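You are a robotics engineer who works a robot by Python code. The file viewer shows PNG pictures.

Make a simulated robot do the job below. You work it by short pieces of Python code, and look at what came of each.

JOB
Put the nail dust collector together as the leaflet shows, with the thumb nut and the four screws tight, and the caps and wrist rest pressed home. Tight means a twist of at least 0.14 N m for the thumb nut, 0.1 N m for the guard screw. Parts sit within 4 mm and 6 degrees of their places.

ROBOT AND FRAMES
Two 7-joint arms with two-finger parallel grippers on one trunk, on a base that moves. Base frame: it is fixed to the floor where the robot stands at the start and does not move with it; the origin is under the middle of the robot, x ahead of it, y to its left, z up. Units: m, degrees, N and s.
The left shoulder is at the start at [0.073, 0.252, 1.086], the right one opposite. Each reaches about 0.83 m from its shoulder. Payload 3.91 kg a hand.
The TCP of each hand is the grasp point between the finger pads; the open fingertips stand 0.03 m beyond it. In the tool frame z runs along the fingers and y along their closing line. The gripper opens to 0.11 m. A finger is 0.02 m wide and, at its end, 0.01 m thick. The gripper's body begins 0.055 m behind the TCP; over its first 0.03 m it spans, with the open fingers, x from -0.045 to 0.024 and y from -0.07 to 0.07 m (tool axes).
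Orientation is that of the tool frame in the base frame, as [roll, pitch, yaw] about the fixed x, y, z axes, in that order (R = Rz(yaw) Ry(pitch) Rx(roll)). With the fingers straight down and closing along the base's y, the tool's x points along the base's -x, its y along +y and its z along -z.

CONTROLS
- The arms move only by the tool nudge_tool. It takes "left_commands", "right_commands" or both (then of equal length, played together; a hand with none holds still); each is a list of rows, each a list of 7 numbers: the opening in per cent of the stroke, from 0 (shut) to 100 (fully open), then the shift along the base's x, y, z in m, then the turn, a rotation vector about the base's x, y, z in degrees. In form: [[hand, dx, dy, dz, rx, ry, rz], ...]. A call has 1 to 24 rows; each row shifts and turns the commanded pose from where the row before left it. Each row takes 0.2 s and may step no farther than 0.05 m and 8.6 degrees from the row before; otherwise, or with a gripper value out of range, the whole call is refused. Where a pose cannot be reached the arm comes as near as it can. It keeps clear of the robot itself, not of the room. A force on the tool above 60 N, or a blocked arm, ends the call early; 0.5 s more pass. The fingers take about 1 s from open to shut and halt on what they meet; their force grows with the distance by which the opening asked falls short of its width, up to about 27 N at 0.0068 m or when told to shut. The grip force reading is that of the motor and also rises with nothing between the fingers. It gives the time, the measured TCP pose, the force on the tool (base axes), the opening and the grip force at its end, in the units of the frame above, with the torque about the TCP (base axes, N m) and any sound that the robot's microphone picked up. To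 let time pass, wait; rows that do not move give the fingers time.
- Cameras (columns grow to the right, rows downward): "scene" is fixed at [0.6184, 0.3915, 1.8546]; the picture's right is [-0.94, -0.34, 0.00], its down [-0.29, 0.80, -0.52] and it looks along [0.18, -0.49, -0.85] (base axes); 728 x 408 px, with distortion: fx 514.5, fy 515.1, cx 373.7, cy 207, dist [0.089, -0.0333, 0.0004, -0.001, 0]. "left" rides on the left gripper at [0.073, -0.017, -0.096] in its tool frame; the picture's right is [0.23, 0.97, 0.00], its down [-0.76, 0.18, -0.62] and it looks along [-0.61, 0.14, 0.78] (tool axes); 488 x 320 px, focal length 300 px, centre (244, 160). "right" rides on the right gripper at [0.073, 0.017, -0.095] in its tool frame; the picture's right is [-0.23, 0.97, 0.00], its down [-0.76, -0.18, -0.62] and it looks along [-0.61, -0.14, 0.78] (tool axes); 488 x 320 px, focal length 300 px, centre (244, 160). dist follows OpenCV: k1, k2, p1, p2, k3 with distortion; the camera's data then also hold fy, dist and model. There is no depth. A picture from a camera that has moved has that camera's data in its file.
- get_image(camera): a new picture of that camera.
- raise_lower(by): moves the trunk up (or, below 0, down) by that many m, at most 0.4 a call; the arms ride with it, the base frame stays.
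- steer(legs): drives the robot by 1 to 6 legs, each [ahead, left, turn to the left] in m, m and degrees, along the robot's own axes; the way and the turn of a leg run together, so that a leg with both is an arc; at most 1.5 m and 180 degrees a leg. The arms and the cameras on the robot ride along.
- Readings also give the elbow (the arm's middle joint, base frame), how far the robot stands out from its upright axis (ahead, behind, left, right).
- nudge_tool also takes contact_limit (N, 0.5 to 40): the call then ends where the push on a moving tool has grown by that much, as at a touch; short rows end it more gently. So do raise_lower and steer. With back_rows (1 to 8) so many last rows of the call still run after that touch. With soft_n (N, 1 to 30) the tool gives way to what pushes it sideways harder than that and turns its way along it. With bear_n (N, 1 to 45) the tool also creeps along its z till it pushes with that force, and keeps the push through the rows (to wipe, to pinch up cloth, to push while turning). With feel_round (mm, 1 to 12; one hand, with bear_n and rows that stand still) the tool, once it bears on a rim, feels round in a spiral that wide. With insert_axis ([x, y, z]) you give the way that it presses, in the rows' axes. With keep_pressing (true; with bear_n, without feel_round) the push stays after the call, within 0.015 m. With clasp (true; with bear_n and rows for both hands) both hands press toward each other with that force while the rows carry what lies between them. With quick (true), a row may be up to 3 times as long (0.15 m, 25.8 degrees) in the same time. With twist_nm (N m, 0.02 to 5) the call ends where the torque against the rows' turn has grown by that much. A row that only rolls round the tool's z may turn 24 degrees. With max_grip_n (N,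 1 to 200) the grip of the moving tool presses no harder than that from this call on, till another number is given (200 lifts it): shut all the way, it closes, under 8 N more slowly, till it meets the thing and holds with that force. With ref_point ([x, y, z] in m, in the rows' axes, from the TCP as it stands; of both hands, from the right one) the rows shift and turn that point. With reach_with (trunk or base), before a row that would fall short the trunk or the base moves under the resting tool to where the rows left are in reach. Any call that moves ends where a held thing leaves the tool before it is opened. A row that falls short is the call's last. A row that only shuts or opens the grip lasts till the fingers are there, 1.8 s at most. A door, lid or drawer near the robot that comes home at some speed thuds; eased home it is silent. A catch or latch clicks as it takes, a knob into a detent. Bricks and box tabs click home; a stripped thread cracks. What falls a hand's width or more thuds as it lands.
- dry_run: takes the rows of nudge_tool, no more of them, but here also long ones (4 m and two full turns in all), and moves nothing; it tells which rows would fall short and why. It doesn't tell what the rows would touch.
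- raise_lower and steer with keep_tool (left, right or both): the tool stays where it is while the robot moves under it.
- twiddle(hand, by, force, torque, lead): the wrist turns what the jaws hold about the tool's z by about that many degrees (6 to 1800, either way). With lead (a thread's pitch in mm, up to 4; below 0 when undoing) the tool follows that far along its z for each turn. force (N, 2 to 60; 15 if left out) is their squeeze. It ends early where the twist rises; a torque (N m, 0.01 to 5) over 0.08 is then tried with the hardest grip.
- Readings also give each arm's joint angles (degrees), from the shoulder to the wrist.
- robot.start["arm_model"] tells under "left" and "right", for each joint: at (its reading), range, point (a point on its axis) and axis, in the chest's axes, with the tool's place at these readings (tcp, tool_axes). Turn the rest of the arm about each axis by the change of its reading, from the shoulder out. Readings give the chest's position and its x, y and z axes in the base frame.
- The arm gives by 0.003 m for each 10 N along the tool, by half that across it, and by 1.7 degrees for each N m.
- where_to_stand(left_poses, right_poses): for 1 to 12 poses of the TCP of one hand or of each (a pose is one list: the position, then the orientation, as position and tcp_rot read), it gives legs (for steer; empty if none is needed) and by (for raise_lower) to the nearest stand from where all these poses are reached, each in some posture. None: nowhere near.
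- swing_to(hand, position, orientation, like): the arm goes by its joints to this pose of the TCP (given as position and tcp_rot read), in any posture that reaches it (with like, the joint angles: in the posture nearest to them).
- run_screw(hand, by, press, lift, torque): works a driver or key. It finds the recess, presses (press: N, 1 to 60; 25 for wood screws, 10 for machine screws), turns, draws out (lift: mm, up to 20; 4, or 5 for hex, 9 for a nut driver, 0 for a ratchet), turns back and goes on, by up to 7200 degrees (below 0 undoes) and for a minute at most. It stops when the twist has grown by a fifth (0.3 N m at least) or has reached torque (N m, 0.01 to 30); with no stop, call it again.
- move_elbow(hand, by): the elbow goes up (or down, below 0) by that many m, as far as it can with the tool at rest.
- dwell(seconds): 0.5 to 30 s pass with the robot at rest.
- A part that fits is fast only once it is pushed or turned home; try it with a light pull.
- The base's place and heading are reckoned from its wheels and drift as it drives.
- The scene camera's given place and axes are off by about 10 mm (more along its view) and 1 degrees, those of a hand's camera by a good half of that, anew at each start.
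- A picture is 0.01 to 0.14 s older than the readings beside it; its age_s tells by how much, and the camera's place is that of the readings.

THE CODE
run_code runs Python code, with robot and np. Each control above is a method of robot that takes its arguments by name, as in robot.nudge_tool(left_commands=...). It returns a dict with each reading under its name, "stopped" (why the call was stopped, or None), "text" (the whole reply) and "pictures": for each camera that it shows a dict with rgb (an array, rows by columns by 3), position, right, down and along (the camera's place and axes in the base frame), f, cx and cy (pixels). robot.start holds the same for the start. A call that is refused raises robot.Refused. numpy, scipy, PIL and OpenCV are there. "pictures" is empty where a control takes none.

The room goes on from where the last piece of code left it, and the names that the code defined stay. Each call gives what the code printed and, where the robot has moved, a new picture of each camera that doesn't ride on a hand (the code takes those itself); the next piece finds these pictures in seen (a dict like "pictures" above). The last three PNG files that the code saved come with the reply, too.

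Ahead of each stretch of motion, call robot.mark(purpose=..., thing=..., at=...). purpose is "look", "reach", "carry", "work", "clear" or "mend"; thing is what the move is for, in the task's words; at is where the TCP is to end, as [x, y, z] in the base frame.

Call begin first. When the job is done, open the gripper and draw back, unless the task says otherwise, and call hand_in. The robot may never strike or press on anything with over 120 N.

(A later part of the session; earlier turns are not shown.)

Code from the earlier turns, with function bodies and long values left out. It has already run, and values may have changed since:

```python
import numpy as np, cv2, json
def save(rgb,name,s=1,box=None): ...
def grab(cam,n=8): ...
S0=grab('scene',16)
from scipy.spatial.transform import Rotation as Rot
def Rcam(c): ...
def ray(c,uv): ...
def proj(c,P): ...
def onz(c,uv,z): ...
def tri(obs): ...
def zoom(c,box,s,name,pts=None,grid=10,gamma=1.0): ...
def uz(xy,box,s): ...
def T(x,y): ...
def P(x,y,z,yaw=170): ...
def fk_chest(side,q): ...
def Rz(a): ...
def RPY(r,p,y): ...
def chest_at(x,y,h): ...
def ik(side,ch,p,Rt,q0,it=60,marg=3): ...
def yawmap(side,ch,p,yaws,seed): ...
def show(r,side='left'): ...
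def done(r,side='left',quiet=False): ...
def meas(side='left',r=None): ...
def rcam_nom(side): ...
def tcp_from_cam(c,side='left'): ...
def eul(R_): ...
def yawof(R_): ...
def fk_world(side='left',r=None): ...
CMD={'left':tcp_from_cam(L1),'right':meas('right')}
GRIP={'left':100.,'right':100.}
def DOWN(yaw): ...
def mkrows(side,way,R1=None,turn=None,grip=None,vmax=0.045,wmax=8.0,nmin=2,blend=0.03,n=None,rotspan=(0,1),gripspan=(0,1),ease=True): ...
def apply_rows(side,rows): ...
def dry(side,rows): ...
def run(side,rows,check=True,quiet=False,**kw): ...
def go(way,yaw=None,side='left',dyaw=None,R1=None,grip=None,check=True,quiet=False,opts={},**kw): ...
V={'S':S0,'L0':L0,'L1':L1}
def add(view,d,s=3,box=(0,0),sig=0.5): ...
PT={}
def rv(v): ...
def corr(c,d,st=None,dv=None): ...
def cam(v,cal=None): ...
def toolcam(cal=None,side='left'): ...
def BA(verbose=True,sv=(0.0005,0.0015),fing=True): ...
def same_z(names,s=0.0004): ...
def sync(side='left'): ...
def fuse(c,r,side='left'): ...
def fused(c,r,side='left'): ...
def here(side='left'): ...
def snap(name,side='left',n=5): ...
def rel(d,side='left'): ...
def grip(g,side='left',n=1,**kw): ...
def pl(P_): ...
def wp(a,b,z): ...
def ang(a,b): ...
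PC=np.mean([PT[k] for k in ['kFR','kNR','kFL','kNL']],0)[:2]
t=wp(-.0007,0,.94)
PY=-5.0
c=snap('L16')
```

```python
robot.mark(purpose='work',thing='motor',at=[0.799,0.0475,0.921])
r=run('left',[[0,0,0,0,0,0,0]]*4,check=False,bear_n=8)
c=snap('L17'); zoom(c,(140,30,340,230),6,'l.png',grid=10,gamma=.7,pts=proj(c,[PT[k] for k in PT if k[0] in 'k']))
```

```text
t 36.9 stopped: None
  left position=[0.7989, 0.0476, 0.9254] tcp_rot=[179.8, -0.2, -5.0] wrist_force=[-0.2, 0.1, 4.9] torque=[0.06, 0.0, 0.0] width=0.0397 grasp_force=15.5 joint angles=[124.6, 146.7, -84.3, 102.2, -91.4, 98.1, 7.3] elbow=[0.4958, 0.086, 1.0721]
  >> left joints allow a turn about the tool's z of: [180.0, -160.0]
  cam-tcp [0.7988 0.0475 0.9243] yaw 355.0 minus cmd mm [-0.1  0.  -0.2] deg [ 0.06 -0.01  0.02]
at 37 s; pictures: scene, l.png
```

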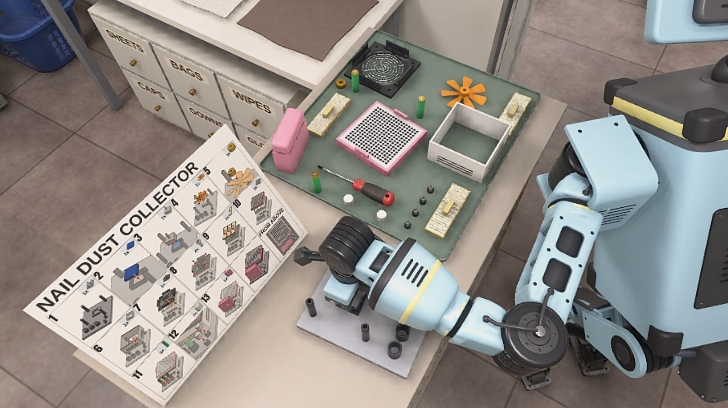

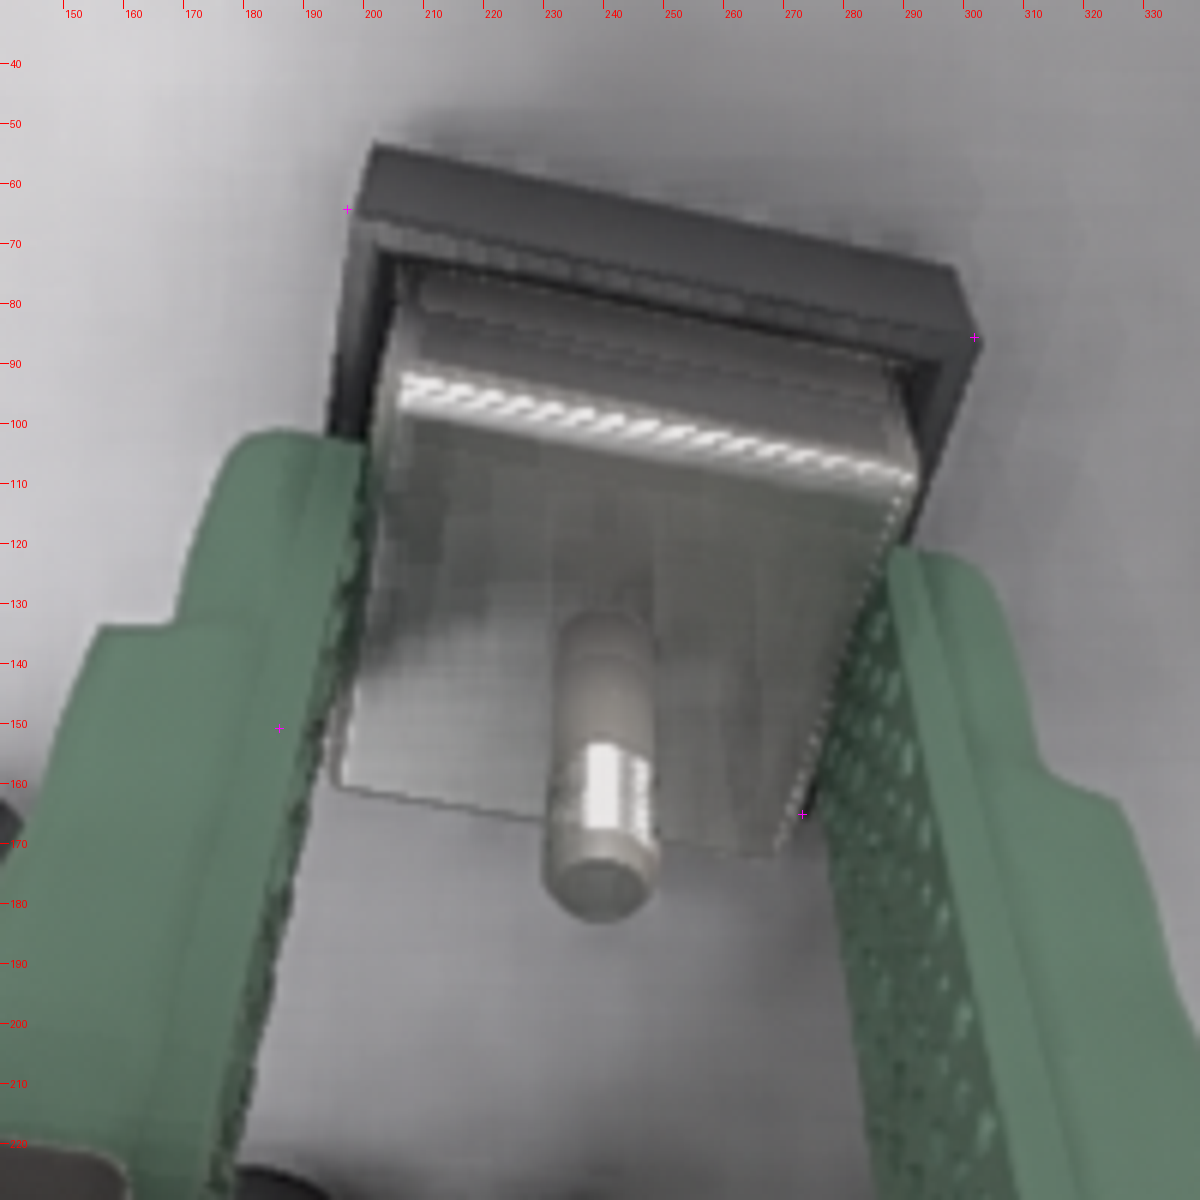

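```python
def onplane(c,uv,p0,n):
    d=ray(c,uv); return c['position']+d*((np.array(p0)-c['position'])@n)/(d@n)
tc=toolcam()
# motor near face is the plane x_tool = 0.0009+0.02
for nm,xy,box in [('bottom L14',(420,138),(140,50)),('bottom L14',(880,228),(140,50)),('top',(402,258),(140,50))]:
    print(nm,onplane(tc,uz(xy,box,6),[.0209,0,0],np.array([1.,0,0])))
print('shaft top',onplane(tc,uz((600,771),(140,50),6),[.0009,0,0],np.array([1.,0,0])))
c=cam('L17'); ux=Rz(PY)[:,0]; uy=Rz(PY)[:,1]
for xy in [(374,145),(355,212),(953,267),(981,341)]: print(pl(onplane(c,uz(xy,(140,30),6),wp(.025,0,0),ux)))
c=cam('L12')
for xy in [(185,690),(675,775),(168,740),(685,826)]: print('L12',pl(onplane(c,uz(xy,(170,50),7),wp(0,.0203,0),uy)))
for xy in [(207,98),(180,188),(893,245),(931,340)]: print('L12 outer',pl(onplane(c,uz(xy,(170,50),7),wp(0,-.025,0),uy)))
for xy in [(428,244),(417,277),(840,324),(852,357)]: print('pad',onplane(tc,uz(xy,(120,40),5),[.0174,0,0],np.array([1.,0,0])))
zoom(V['L0'],(150,170,200,220),16,'a.png',gamma=.6); zoom(S0,(330,275,375,320),16,'b.png',gamma=.6)
```

```text
bottom L14 [ 0.0209 -0.019   0.0405]
bottom L14 [0.0209 0.0186 0.0414]
top [ 0.0209 -0.0185  0.02  ]
shaft top [ 0.0009 -0.0001 -0.007 ]
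[0.025  0.0239 0.8746]
[0.025  0.0239 0.8889]
[ 0.025  -0.0249  0.8743]
[ 0.025  -0.0249  0.8887]
L12 [0.02   0.0203 0.8802]
L12 [-0.02    0.0203  0.8803]
L12 [0.0205 0.0203 0.8867]
L12 [-0.0204  0.0203  0.8866]
L12 outer [ 0.0247 -0.025   0.874 ]
L12 outer [ 0.0247 -0.025   0.8888]
L12 outer [-0.024  -0.025   0.8742]
L12 outer [-0.0245 -0.025   0.8884]
pad [ 0.0174 -0.0197  0.0306]
pad [ 0.0174 -0.02    0.024 ]
pad [0.0174 0.0191 0.0309]
pad [0.0174 0.0195 0.0249]
at 37 s; pictures: a.png, b.png
```

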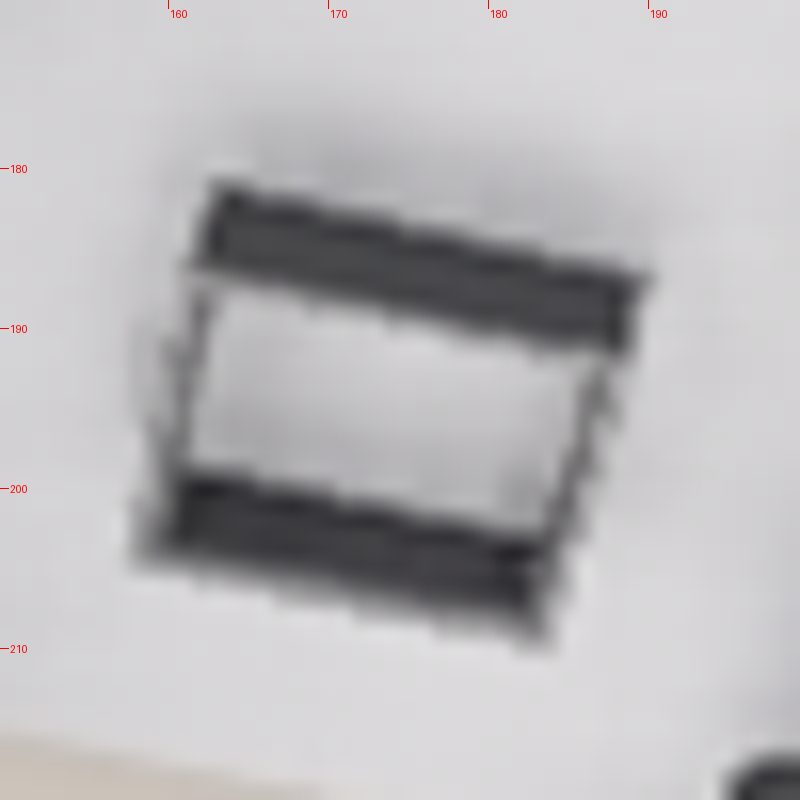

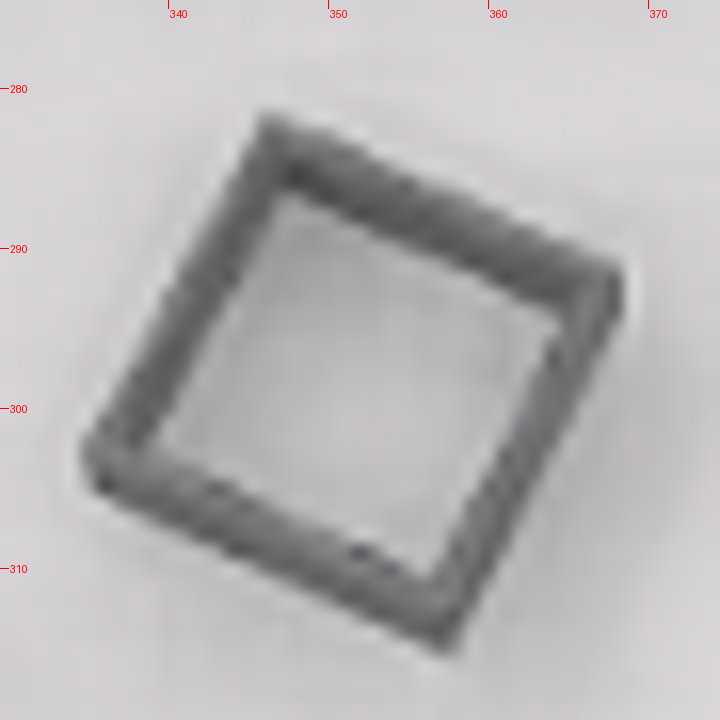

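```python
robot.mark(purpose='clear',thing='motor',at=[0.799,0.0475,0.98])
r=grip(48)
c=snap('L18'); zoom(c,(140,30,340,230),6,'l18.png',grid=10,gamma=.7,pts=proj(c,[PT[k] for k in PT if k[0] in 'k']))
robot.mark(purpose='reach',thing='fan',at=[0.7376,-0.5749,0.906])
r=go([[.799,.0475,1.0],[.84,-.25,1.0],[.7376,-.5749,1.0],[.7376,-.5749,.945]],yaw=320,grip=40,blend=.05,rotspan=(.1,.9),gripspan=(.3,.9))
c=snap('L19'); zoom(c,(0,0,488,320),3,'l.png',grid=20,pts=proj(c,[PT[k] for k in ['fan','hFR','hFL']]))
V['S2']=grab('scene',8); zoom(V['S2'],(280,235,460,390),7,'s.png')
```

```text
t 38.3 stopped: None
  left position=[0.799, 0.0478, 0.9257] tcp_rot=[179.7, -0.1, -5.0] wrist_force=[0.5, 0.4, -0.6] torque=[0.0, 0.02, 0.02] width=0.0529 grasp_force=0.1 joint angles=[124.5, 146.7, -84.2, 102.1, -91.1, 98.1, 7.2] elbow=[0.4958, 0.086, 1.0721]
  >> left joints allow a turn about the tool's z of: [180.0, -160.0]
  cam-tcp [0.7989 0.0476 0.9247] yaw 355.0 minus cmd mm [0.1 0.2 0.3] deg [-0.15  0.1  -0.01]
t 42.6 stopped: None
  left position=[0.7375, -0.5742, 0.9428] tcp_rot=[-180.0, 0.4, -39.7] wrist_force=[0.0, 0.7, -0.7] torque=[0.0, 0.02, 0.03] width=0.0443 grasp_force=0.0 joint angles=[114.1, 56.7, -73.7, 107.0, -90.1, 101.5, 66.9] elbow=[0.7932, -0.2774, 1.0715]
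  >> left joints allow a turn about the tool's z of: [230.0, -100.0]
  cam-tcp [ 0.7372 -0.5744  0.9424] yaw 320.3 minus cmd mm [-0.4  0.5 -2.6] deg [0.23 0.2  0.29]
at 43 s; pictures: scene, l18.png, l.png, s.png
```

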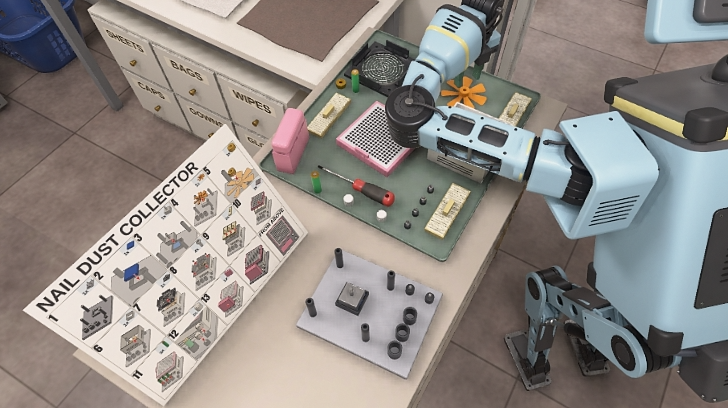

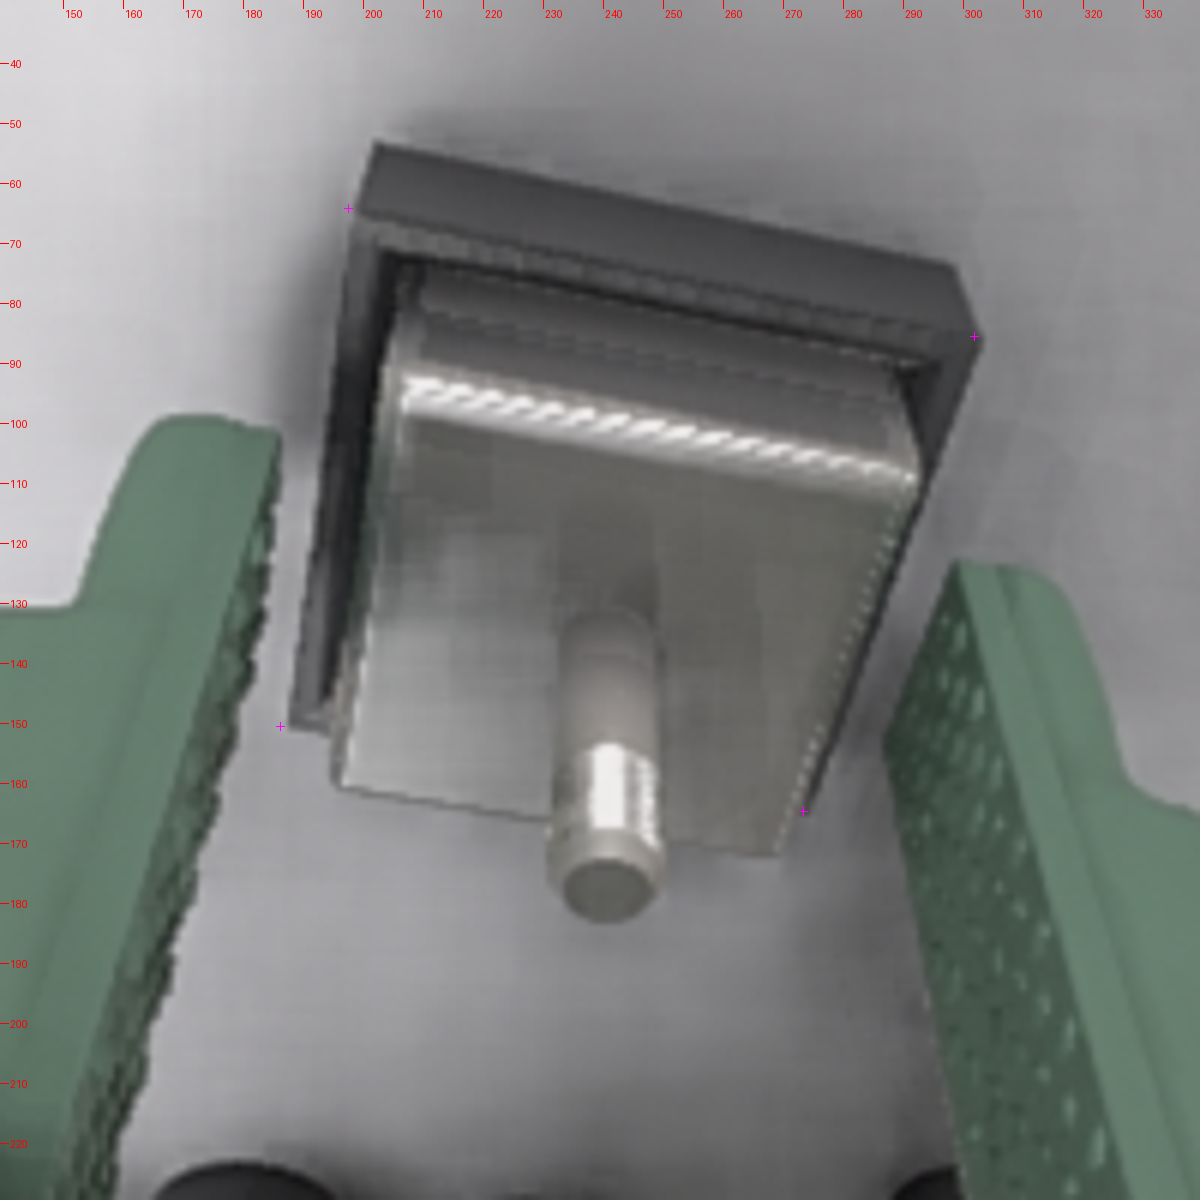

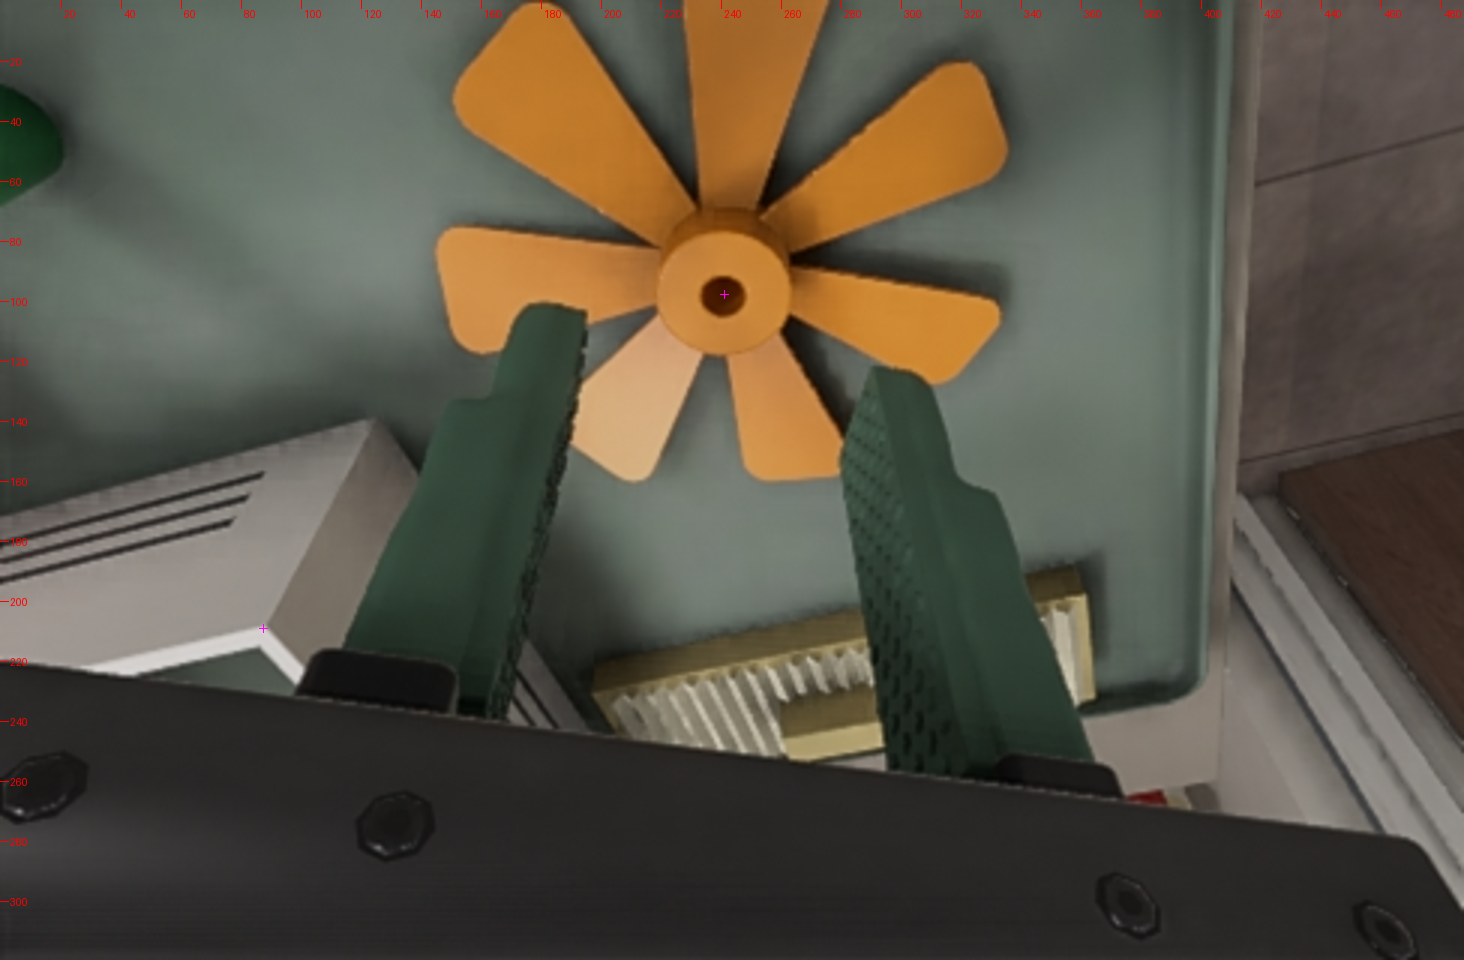

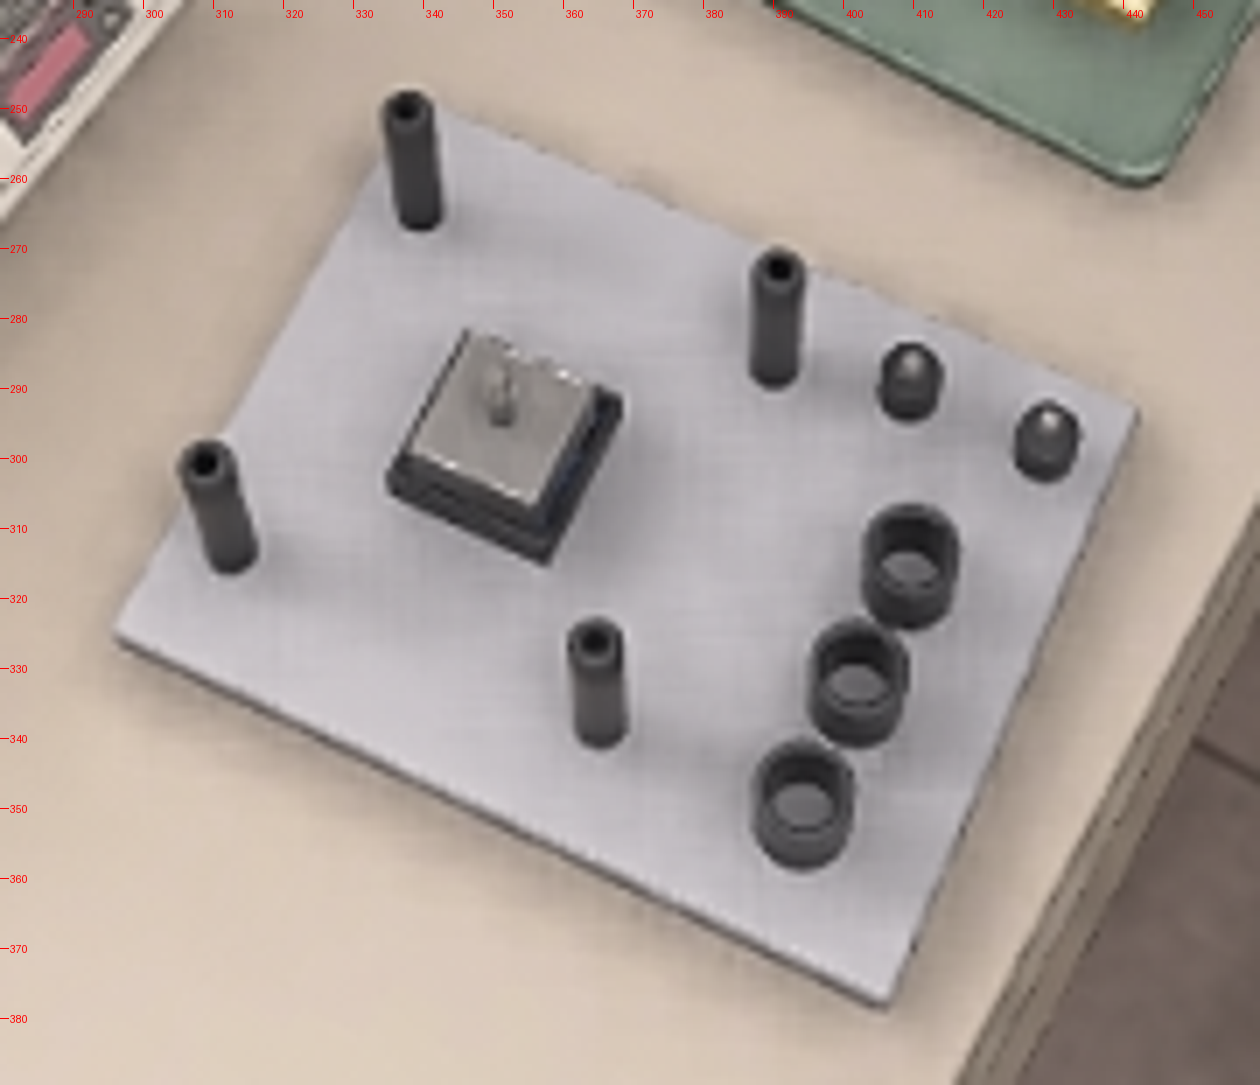

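```python
add('L19',{'fan':(723,296),'hFR':(265,627)})
add('L18',{'kFL':(355,212),'kFR':(982,341),'kNL':(285,727)},6,(140,30))
CMD['left']=here()
r=go([.7376,-.5749,.904],yaw=320,grip=34,vmax=.02)
r=grip(0,max_grip_n=16)
c=snap('L20'); zoom(c,(140,50,340,230),6,'l.png',grid=10,gamma=.8,pts=proj(c,[PT['fan']]))
```

```text
t 43.4 stopped: None
  left position=[0.7364, -0.575, 0.9042] tcp_rot=[179.9, -0.2, -40.3] wrist_force=[0.2, -0.2, 0.7] torque=[0.03, 0.03, 0.03] width=0.0376 grasp_force=0.0 joint angles=[112.7, 57.6, -77.5, 107.8, -92.6, 96.4, 66.2] elbow=[0.7975, -0.273, 1.0599]
  >> left joints allow a turn about the tool's z of: [230.0, -100.0]
  cam-tcp [ 0.7375 -0.5753  0.9045] yaw 319.7 minus cmd mm [-0.1 -0.4  0.5] deg [-0.24 -0.01 -0.27]
t 44.3 stopped: None
  left position=[0.7363, -0.575, 0.9045] tcp_rot=[179.9, -0.2, -40.3] wrist_force=[-0.5, -0.2, -0.8] torque=[-0.01, -0.02, -0.02] width=0.0254 grasp_force=14.6 joint angles=[112.6, 57.7, -77.5, 107.8, -92.6, 96.4, 66.2] elbow=[0.7961, -0.2731, 1.0612]
  >> left joints allow a turn about the tool's z of: [230.0, -100.0]
  cam-tcp [ 0.7376 -0.5752  0.9047] yaw 319.7 minus cmd mm [-0.  -0.3  0.7] deg [-0.24 -0.01 -0.25]
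at 44 s; pictures: scene, l.png
```

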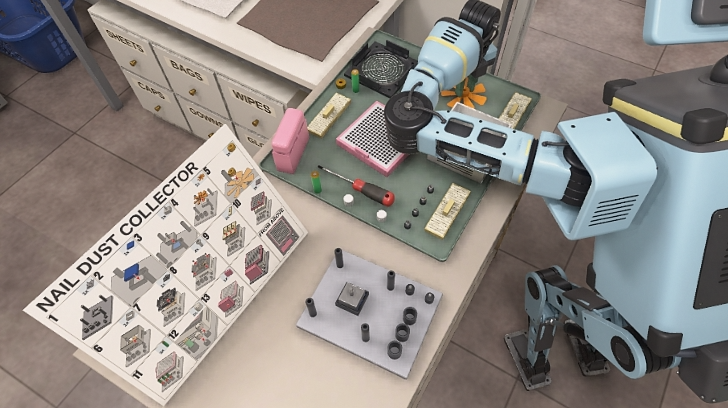

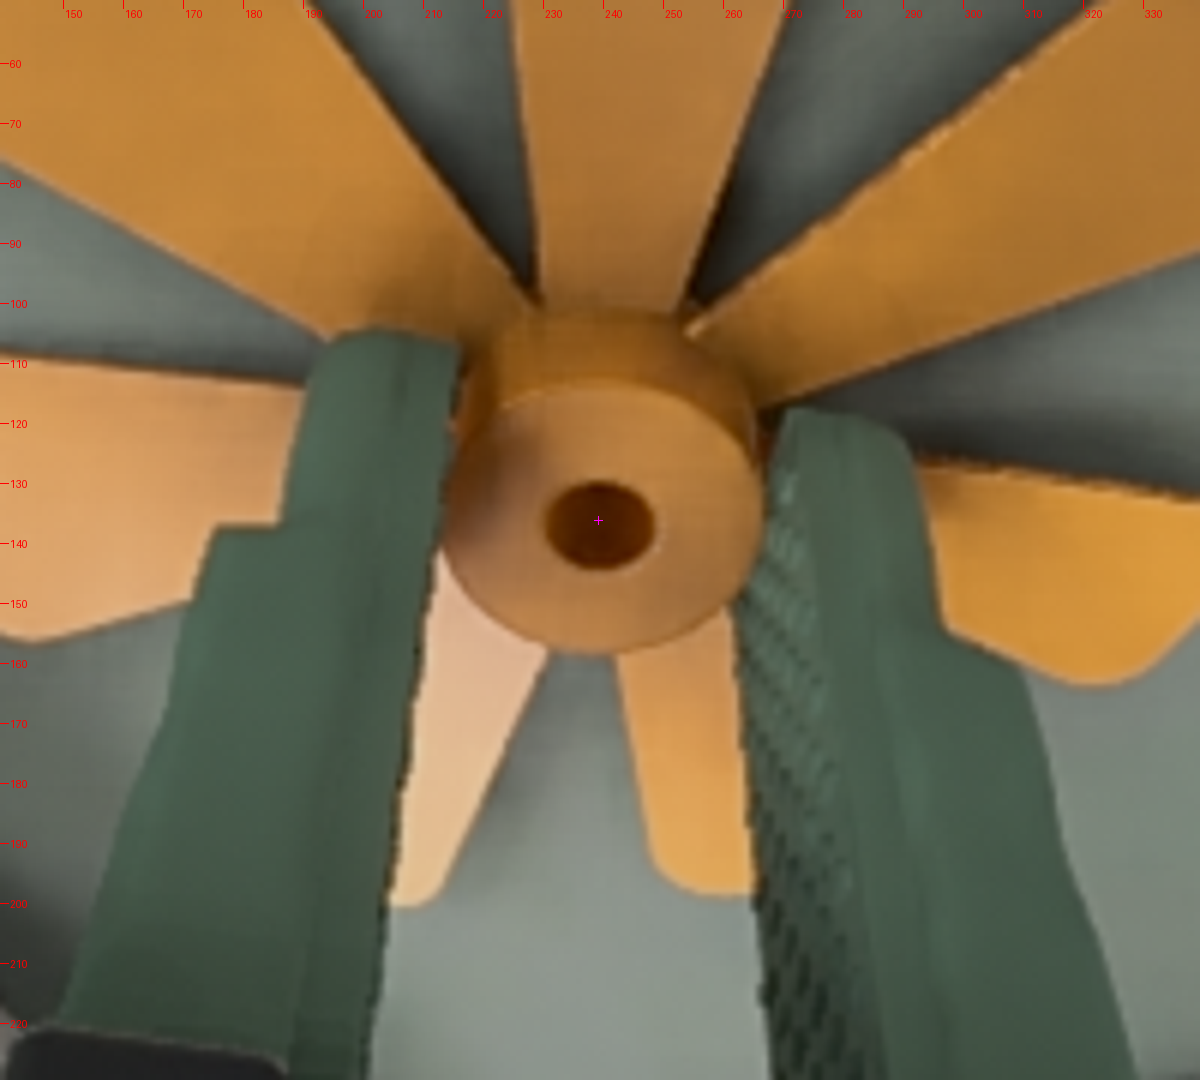

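```python
tc=toolcam(); h=onz(tc,uz((599,526),(140,50),6),0.0237); print('hole',h)
SH=onz(cam('L18'),uz((606,891),(140,30),6),0.9317); print('shaft',SH,pl(SH))
robot.mark(purpose='carry',thing='fan',at=[0.7995,0.0475,0.944])
sync()
t=np.r_[SH[:2]-(DOWN(355)@h)[:2],.979]
r=go([[.7376,-.5752,1.005],[.85,-.25,1.005],[t[0],t[1],1.005],t],yaw=355,blend=.045,rotspan=(.1,.85))
c=snap('L21'); zoom(c,(0,0,488,320),3,'l.png',grid=20,gamma=.8,pts=proj(c,[PT[k] for k in PT if k[0] in 'kc' or k[:2] in('so','pN','pF','pi')]+[SH]))
```

```text
hole [-0.0007 -0.0001  0.0237]
shaft [0.7999 0.0473 0.9317] [ 0.0004 -0.0002  0.9317]
t 48.5 stopped: None
  left position=[0.8002, 0.0479, 0.976] tcp_rot=[-179.8, -0.3, -5.5] wrist_force=[0.5, 0.2, 0.5] torque=[-0.01, 0.01, 0.03] width=0.0254 grasp_force=14.3 joint angles=[113.5, 146.6, -77.8, 100.6, -82.7, 96.7, 6.7] elbow=[0.4967, 0.0834, 1.1257]
  >> left joints allow a turn about the tool's z of: [180.0, -160.0]
  cam-tcp [0.8005 0.0467 0.9752] yaw 354.6 minus cmd mm [-0.1 -0.5 -3.8] deg [ 0.16 -0.32 -0.4 ]
at 49 s; pictures: scene, l.png
```

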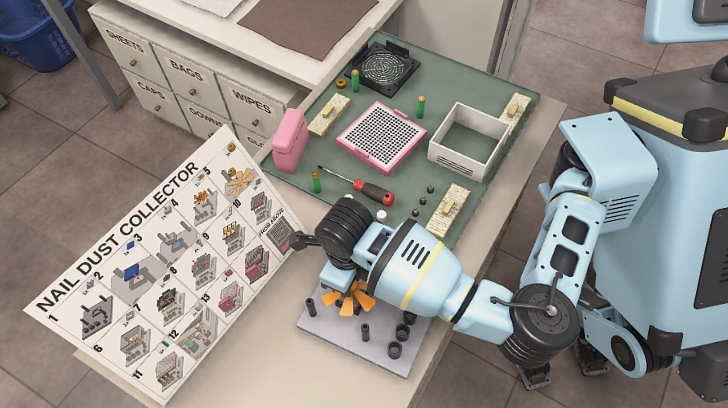

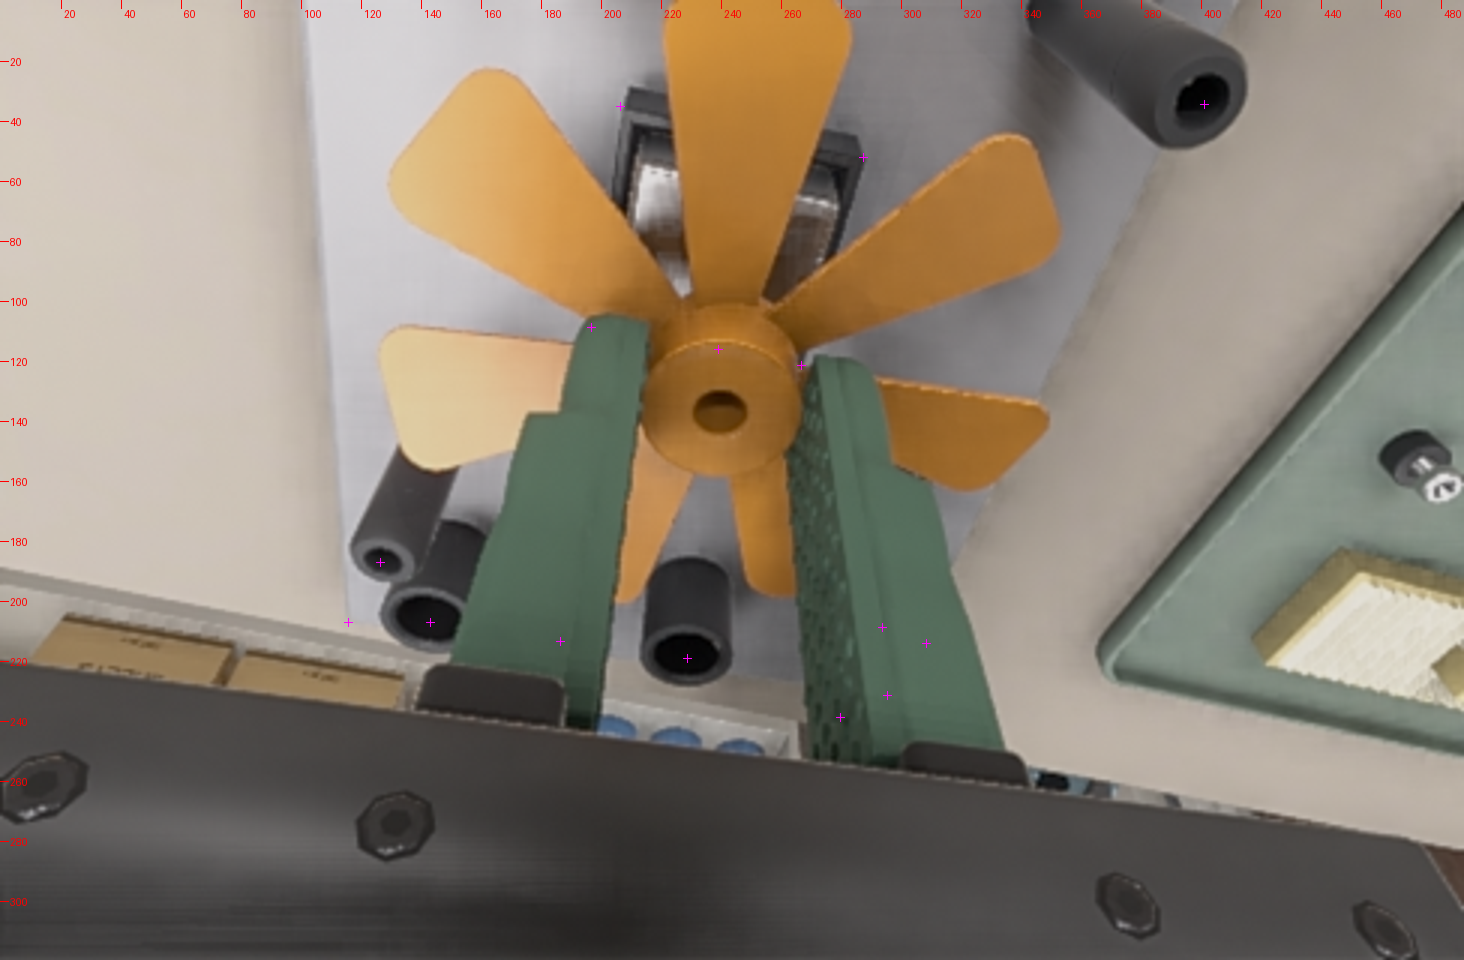

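```python
add('L21',{'kFL':(621,106),'kFR':(863,158),'pFR':(1204,98),'pNL':(381,560),'so1':(687,655),'s4':(1443,487)})
CMD['left']=here()
r=go([np.r_[t[:2],.972],np.r_[t[:2],.941]],yaw=355,vmax=.004,blend=.002,opts=dict(contact_limit=3))
c=snap('L22'); zoom(c,(140,30,340,230),6,'l.png',grid=10,gamma=.7,pts=proj(c,[PT[k] for k in PT if k[0] in 'k']+[SH]))
```

```text
t 50.9 stopped: None
  left position=[0.8015, 0.0483, 0.9449] tcp_rot=[179.9, 0.3, -4.9] wrist_force=[0.3, -0.4, 0.6] torque=[0.01, 0.01, -0.02] width=0.0254 grasp_force=14.3 joint angles=[116.0, 146.5, -82.5, 101.4, -85.0, 94.3, 7.4] elbow=[0.4976, 0.0821, 1.1118]
  >> left joints allow a turn about the tool's z of: [180.0, -160.0]
  cam-tcp [0.8013 0.0467 0.9444] yaw 355.1 minus cmd mm [ 0.7 -0.4  3.4] deg [-0.06  0.29  0.13]
at 51 s; pictures: scene, l.png
```

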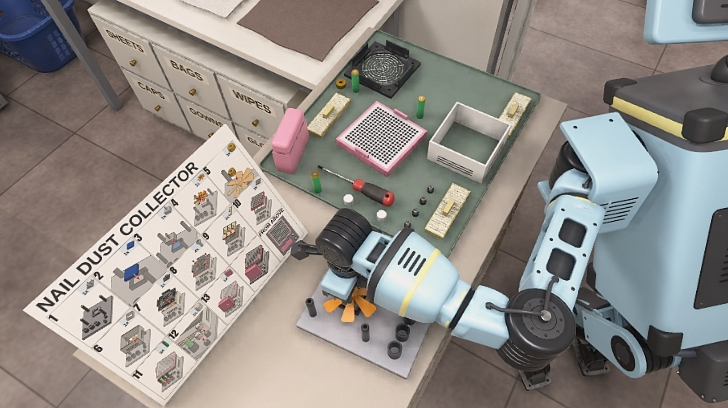

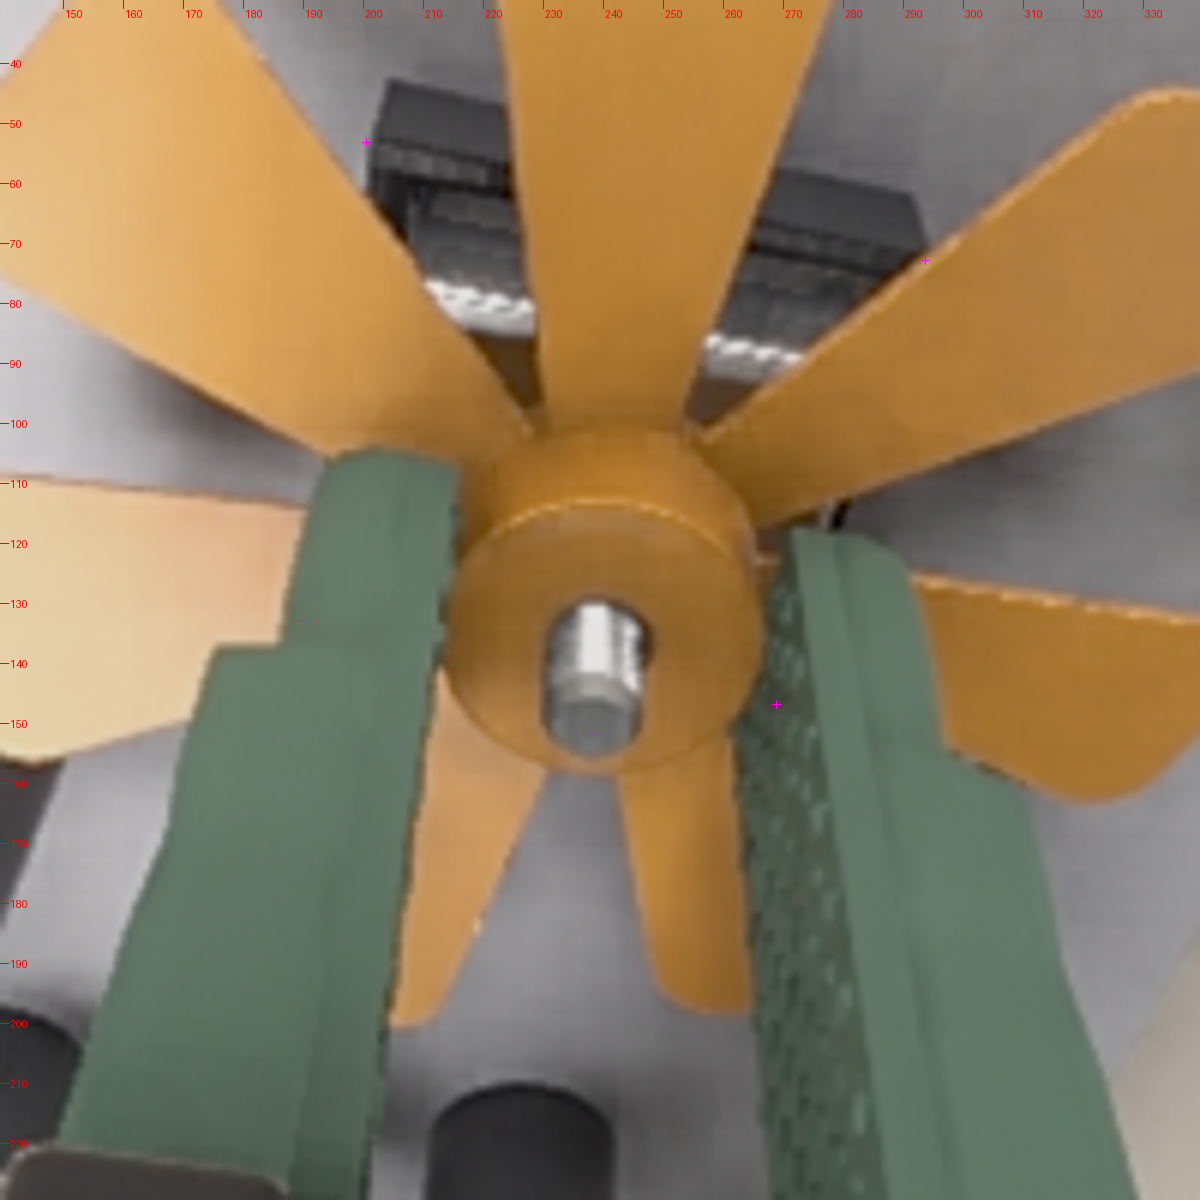

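```python
CMD['left']=here()
robot.mark(purpose='clear',thing='fan',at=[0.80,0.047,1.0])
r=grip(34)
c=snap('L23'); zoom(c,(140,30,340,230),6,'l.png',grid=10,gamma=.7,pts=proj(c,[PT[k] for k in PT if k[0] in 'k']+[SH]))
for y in (355,330,300):
    rows=mkrows('left',[[.801,.047,1.0],[.95,-.25,1.0],[1.04,-.499,1.0],[1.0477,-.4989,.95],[1.0477,-.4989,.897]],R1=DOWN(y),blend=.04)
    print(y,dry('left',rows))
```

```text
t 51.5 stopped: None
  left position=[0.8015, 0.0483, 0.9444] tcp_rot=[179.9, 0.3, -4.9] wrist_force=[-0.1, -0.1, -0.6] torque=[0.0, 0.02, 0.01] width=0.0371 grasp_force=0.0 joint angles=[116.1, 146.5, -82.6, 101.4, -85.1, 94.2, 7.4] elbow=[0.4976, 0.0821, 1.1118]
  >> left joints allow a turn about the tool's z of: [180.0, -160.0]
  cam-tcp [0.8013 0.0467 0.9439] yaw 355.1 minus cmd mm [ 0.1 -0.  -0.5] deg [-0.   -0.02  0.  ]
355 every row is in reach
330 every row is in reach
300 every row is in reach
at 52 s; pictures: scene, l.png
```

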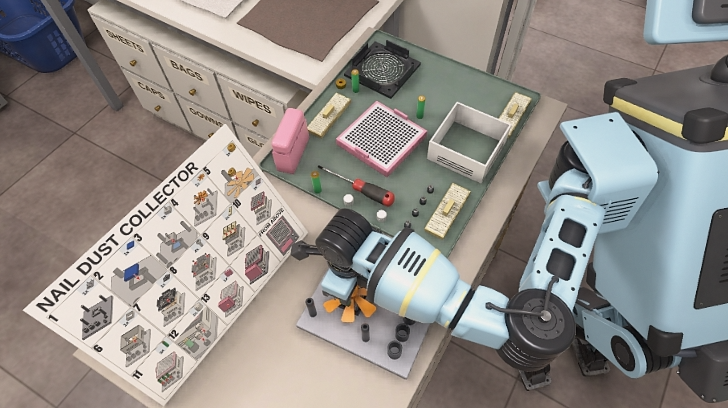

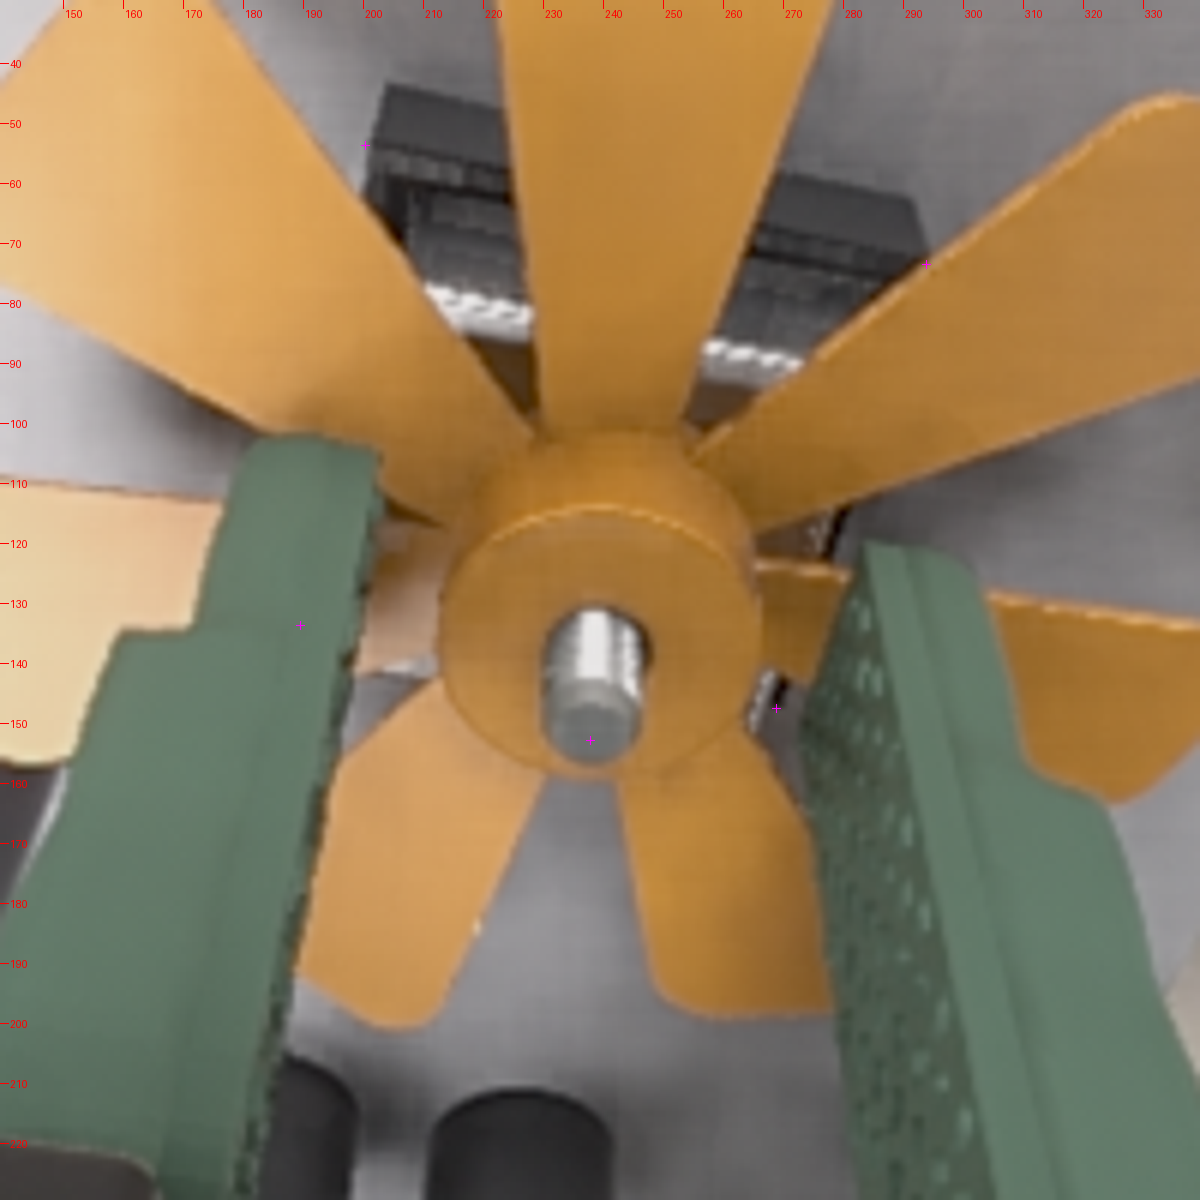

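```python
import inspect
def mkrows(side,way,R1=None,turn=None,grip=None,vmax=0.047,wmax=8.2,nmin=2,blend=0.04,n=None,rotspan=(0,1),gripspan=(0,1),ease=True):
    p0,R0_=CMD[side]; W=[np.array(p0)]+[np.array(w,float) for w in way]
    dense=[W[0]]
    for i in range(1,len(W)-1):
        a,b,c=W[i-1],W[i],W[i+1]
        la,lc=np.linalg.norm(b-a),np.linalg.norm(c-b)
        ra=min(blend,la*(0.5 if i>1 else 0.6)); rc=min(blend,lc*(0.5 if i<len(W)-2 else 0.6))
        s_=b+(a-b)/max(la,1e-9)*ra; e_=b+(c-b)/max(lc,1e-9)*rc
        for t in np.linspace(0,1,12): dense.append((1-t)**2*s_+2*t*(1-t)*b+t*t*e_)
    dense.append(W[-1]); dense=np.array(dense)
    sl=np.r_[0,np.cumsum(np.linalg.norm(np.diff(dense,axis=0),axis=1))]; Ltot=sl[-1]
    if turn is None: turn=np.zeros(3) if R1 is None else np.degrees(Rot.from_matrix(R1@R0_.T).as_rotvec())
    turn=np.array(turn,float); g0=GRIP[side]; g1=g0 if grip is None else grip
    for N in ([n] if n else range(nmin,200)):
        if ease:
            k=np.arange(N)+.5; ri=min(2.5,N*.4); ro=min(4.,N*.6); w=np.minimum(1,np.minimum(k/ri,((N-k)/ro)**1.4))
        else: w=np.ones(N)
        u=np.r_[0,np.cumsum(w)/w.sum()]
        ur=np.clip((u-rotspan[0])/(rotspan[1]-rotspan[0]),0,1)
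        if n or (np.diff(u).max()*Ltot<=vmax and np.diff(ur).max()*np.linalg.norm(turn)<=wmax): break
    Pp=np.stack([np.interp(u*Ltot,sl,dense[:,j]) for j in range(3)],1) if Ltot>1e-9 else np.tile(W[0],(N+1,1))
    ug=np.clip((u-gripspan[0])/(gripspan[1]-gripspan[0]),0,1)
    return [[float(g0+(g1-g0)*ug[i+1])]+[float(x) for x in Pp[i+1]-Pp[i]]+[float(x) for x in turn*(ur[i+1]-ur[i])] for i in range(N)]
robot.mark(purpose='reach',thing='thumb nut',at=[1.0477,-0.4989,0.897])
r=go([[.801,.047,1.0],[.95,-.25,1.0],[1.0477,-.4989,1.0],[1.0477,-.4989,.93]],yaw=350,grip=33)
c=snap('L24'); zoom(c,(0,0,488,320),3,'l.png',grid=20,pts=proj(c,[PT[k] for k in ['nut','gFL','gNL','gC','bat1','bat2']]))
```

```text
t 55.7 stopped: None
  left position=[1.0459, -0.4986, 0.9275] tcp_rot=[179.9, -0.2, -9.8] wrist_force=[0.7, 0.1, 0.0] torque=[-0.02, 0.01, 0.03] width=0.0371 grasp_force=0.1 joint angles=[114.9, 45.4, -55.1, 28.5, -119.3, 100.1, 26.2] elbow=[0.7859, -0.3388, 1.0755]
  >> left joints allow a turn about the tool's z of: [200.0, -150.0]
  cam-tcp [ 1.0464 -0.4992  0.9279] yaw 350.2 minus cmd mm [-1.3 -0.3 -2.1] deg [-0.11 -0.21  0.17]
at 56 s; pictures: scene, l.png
```

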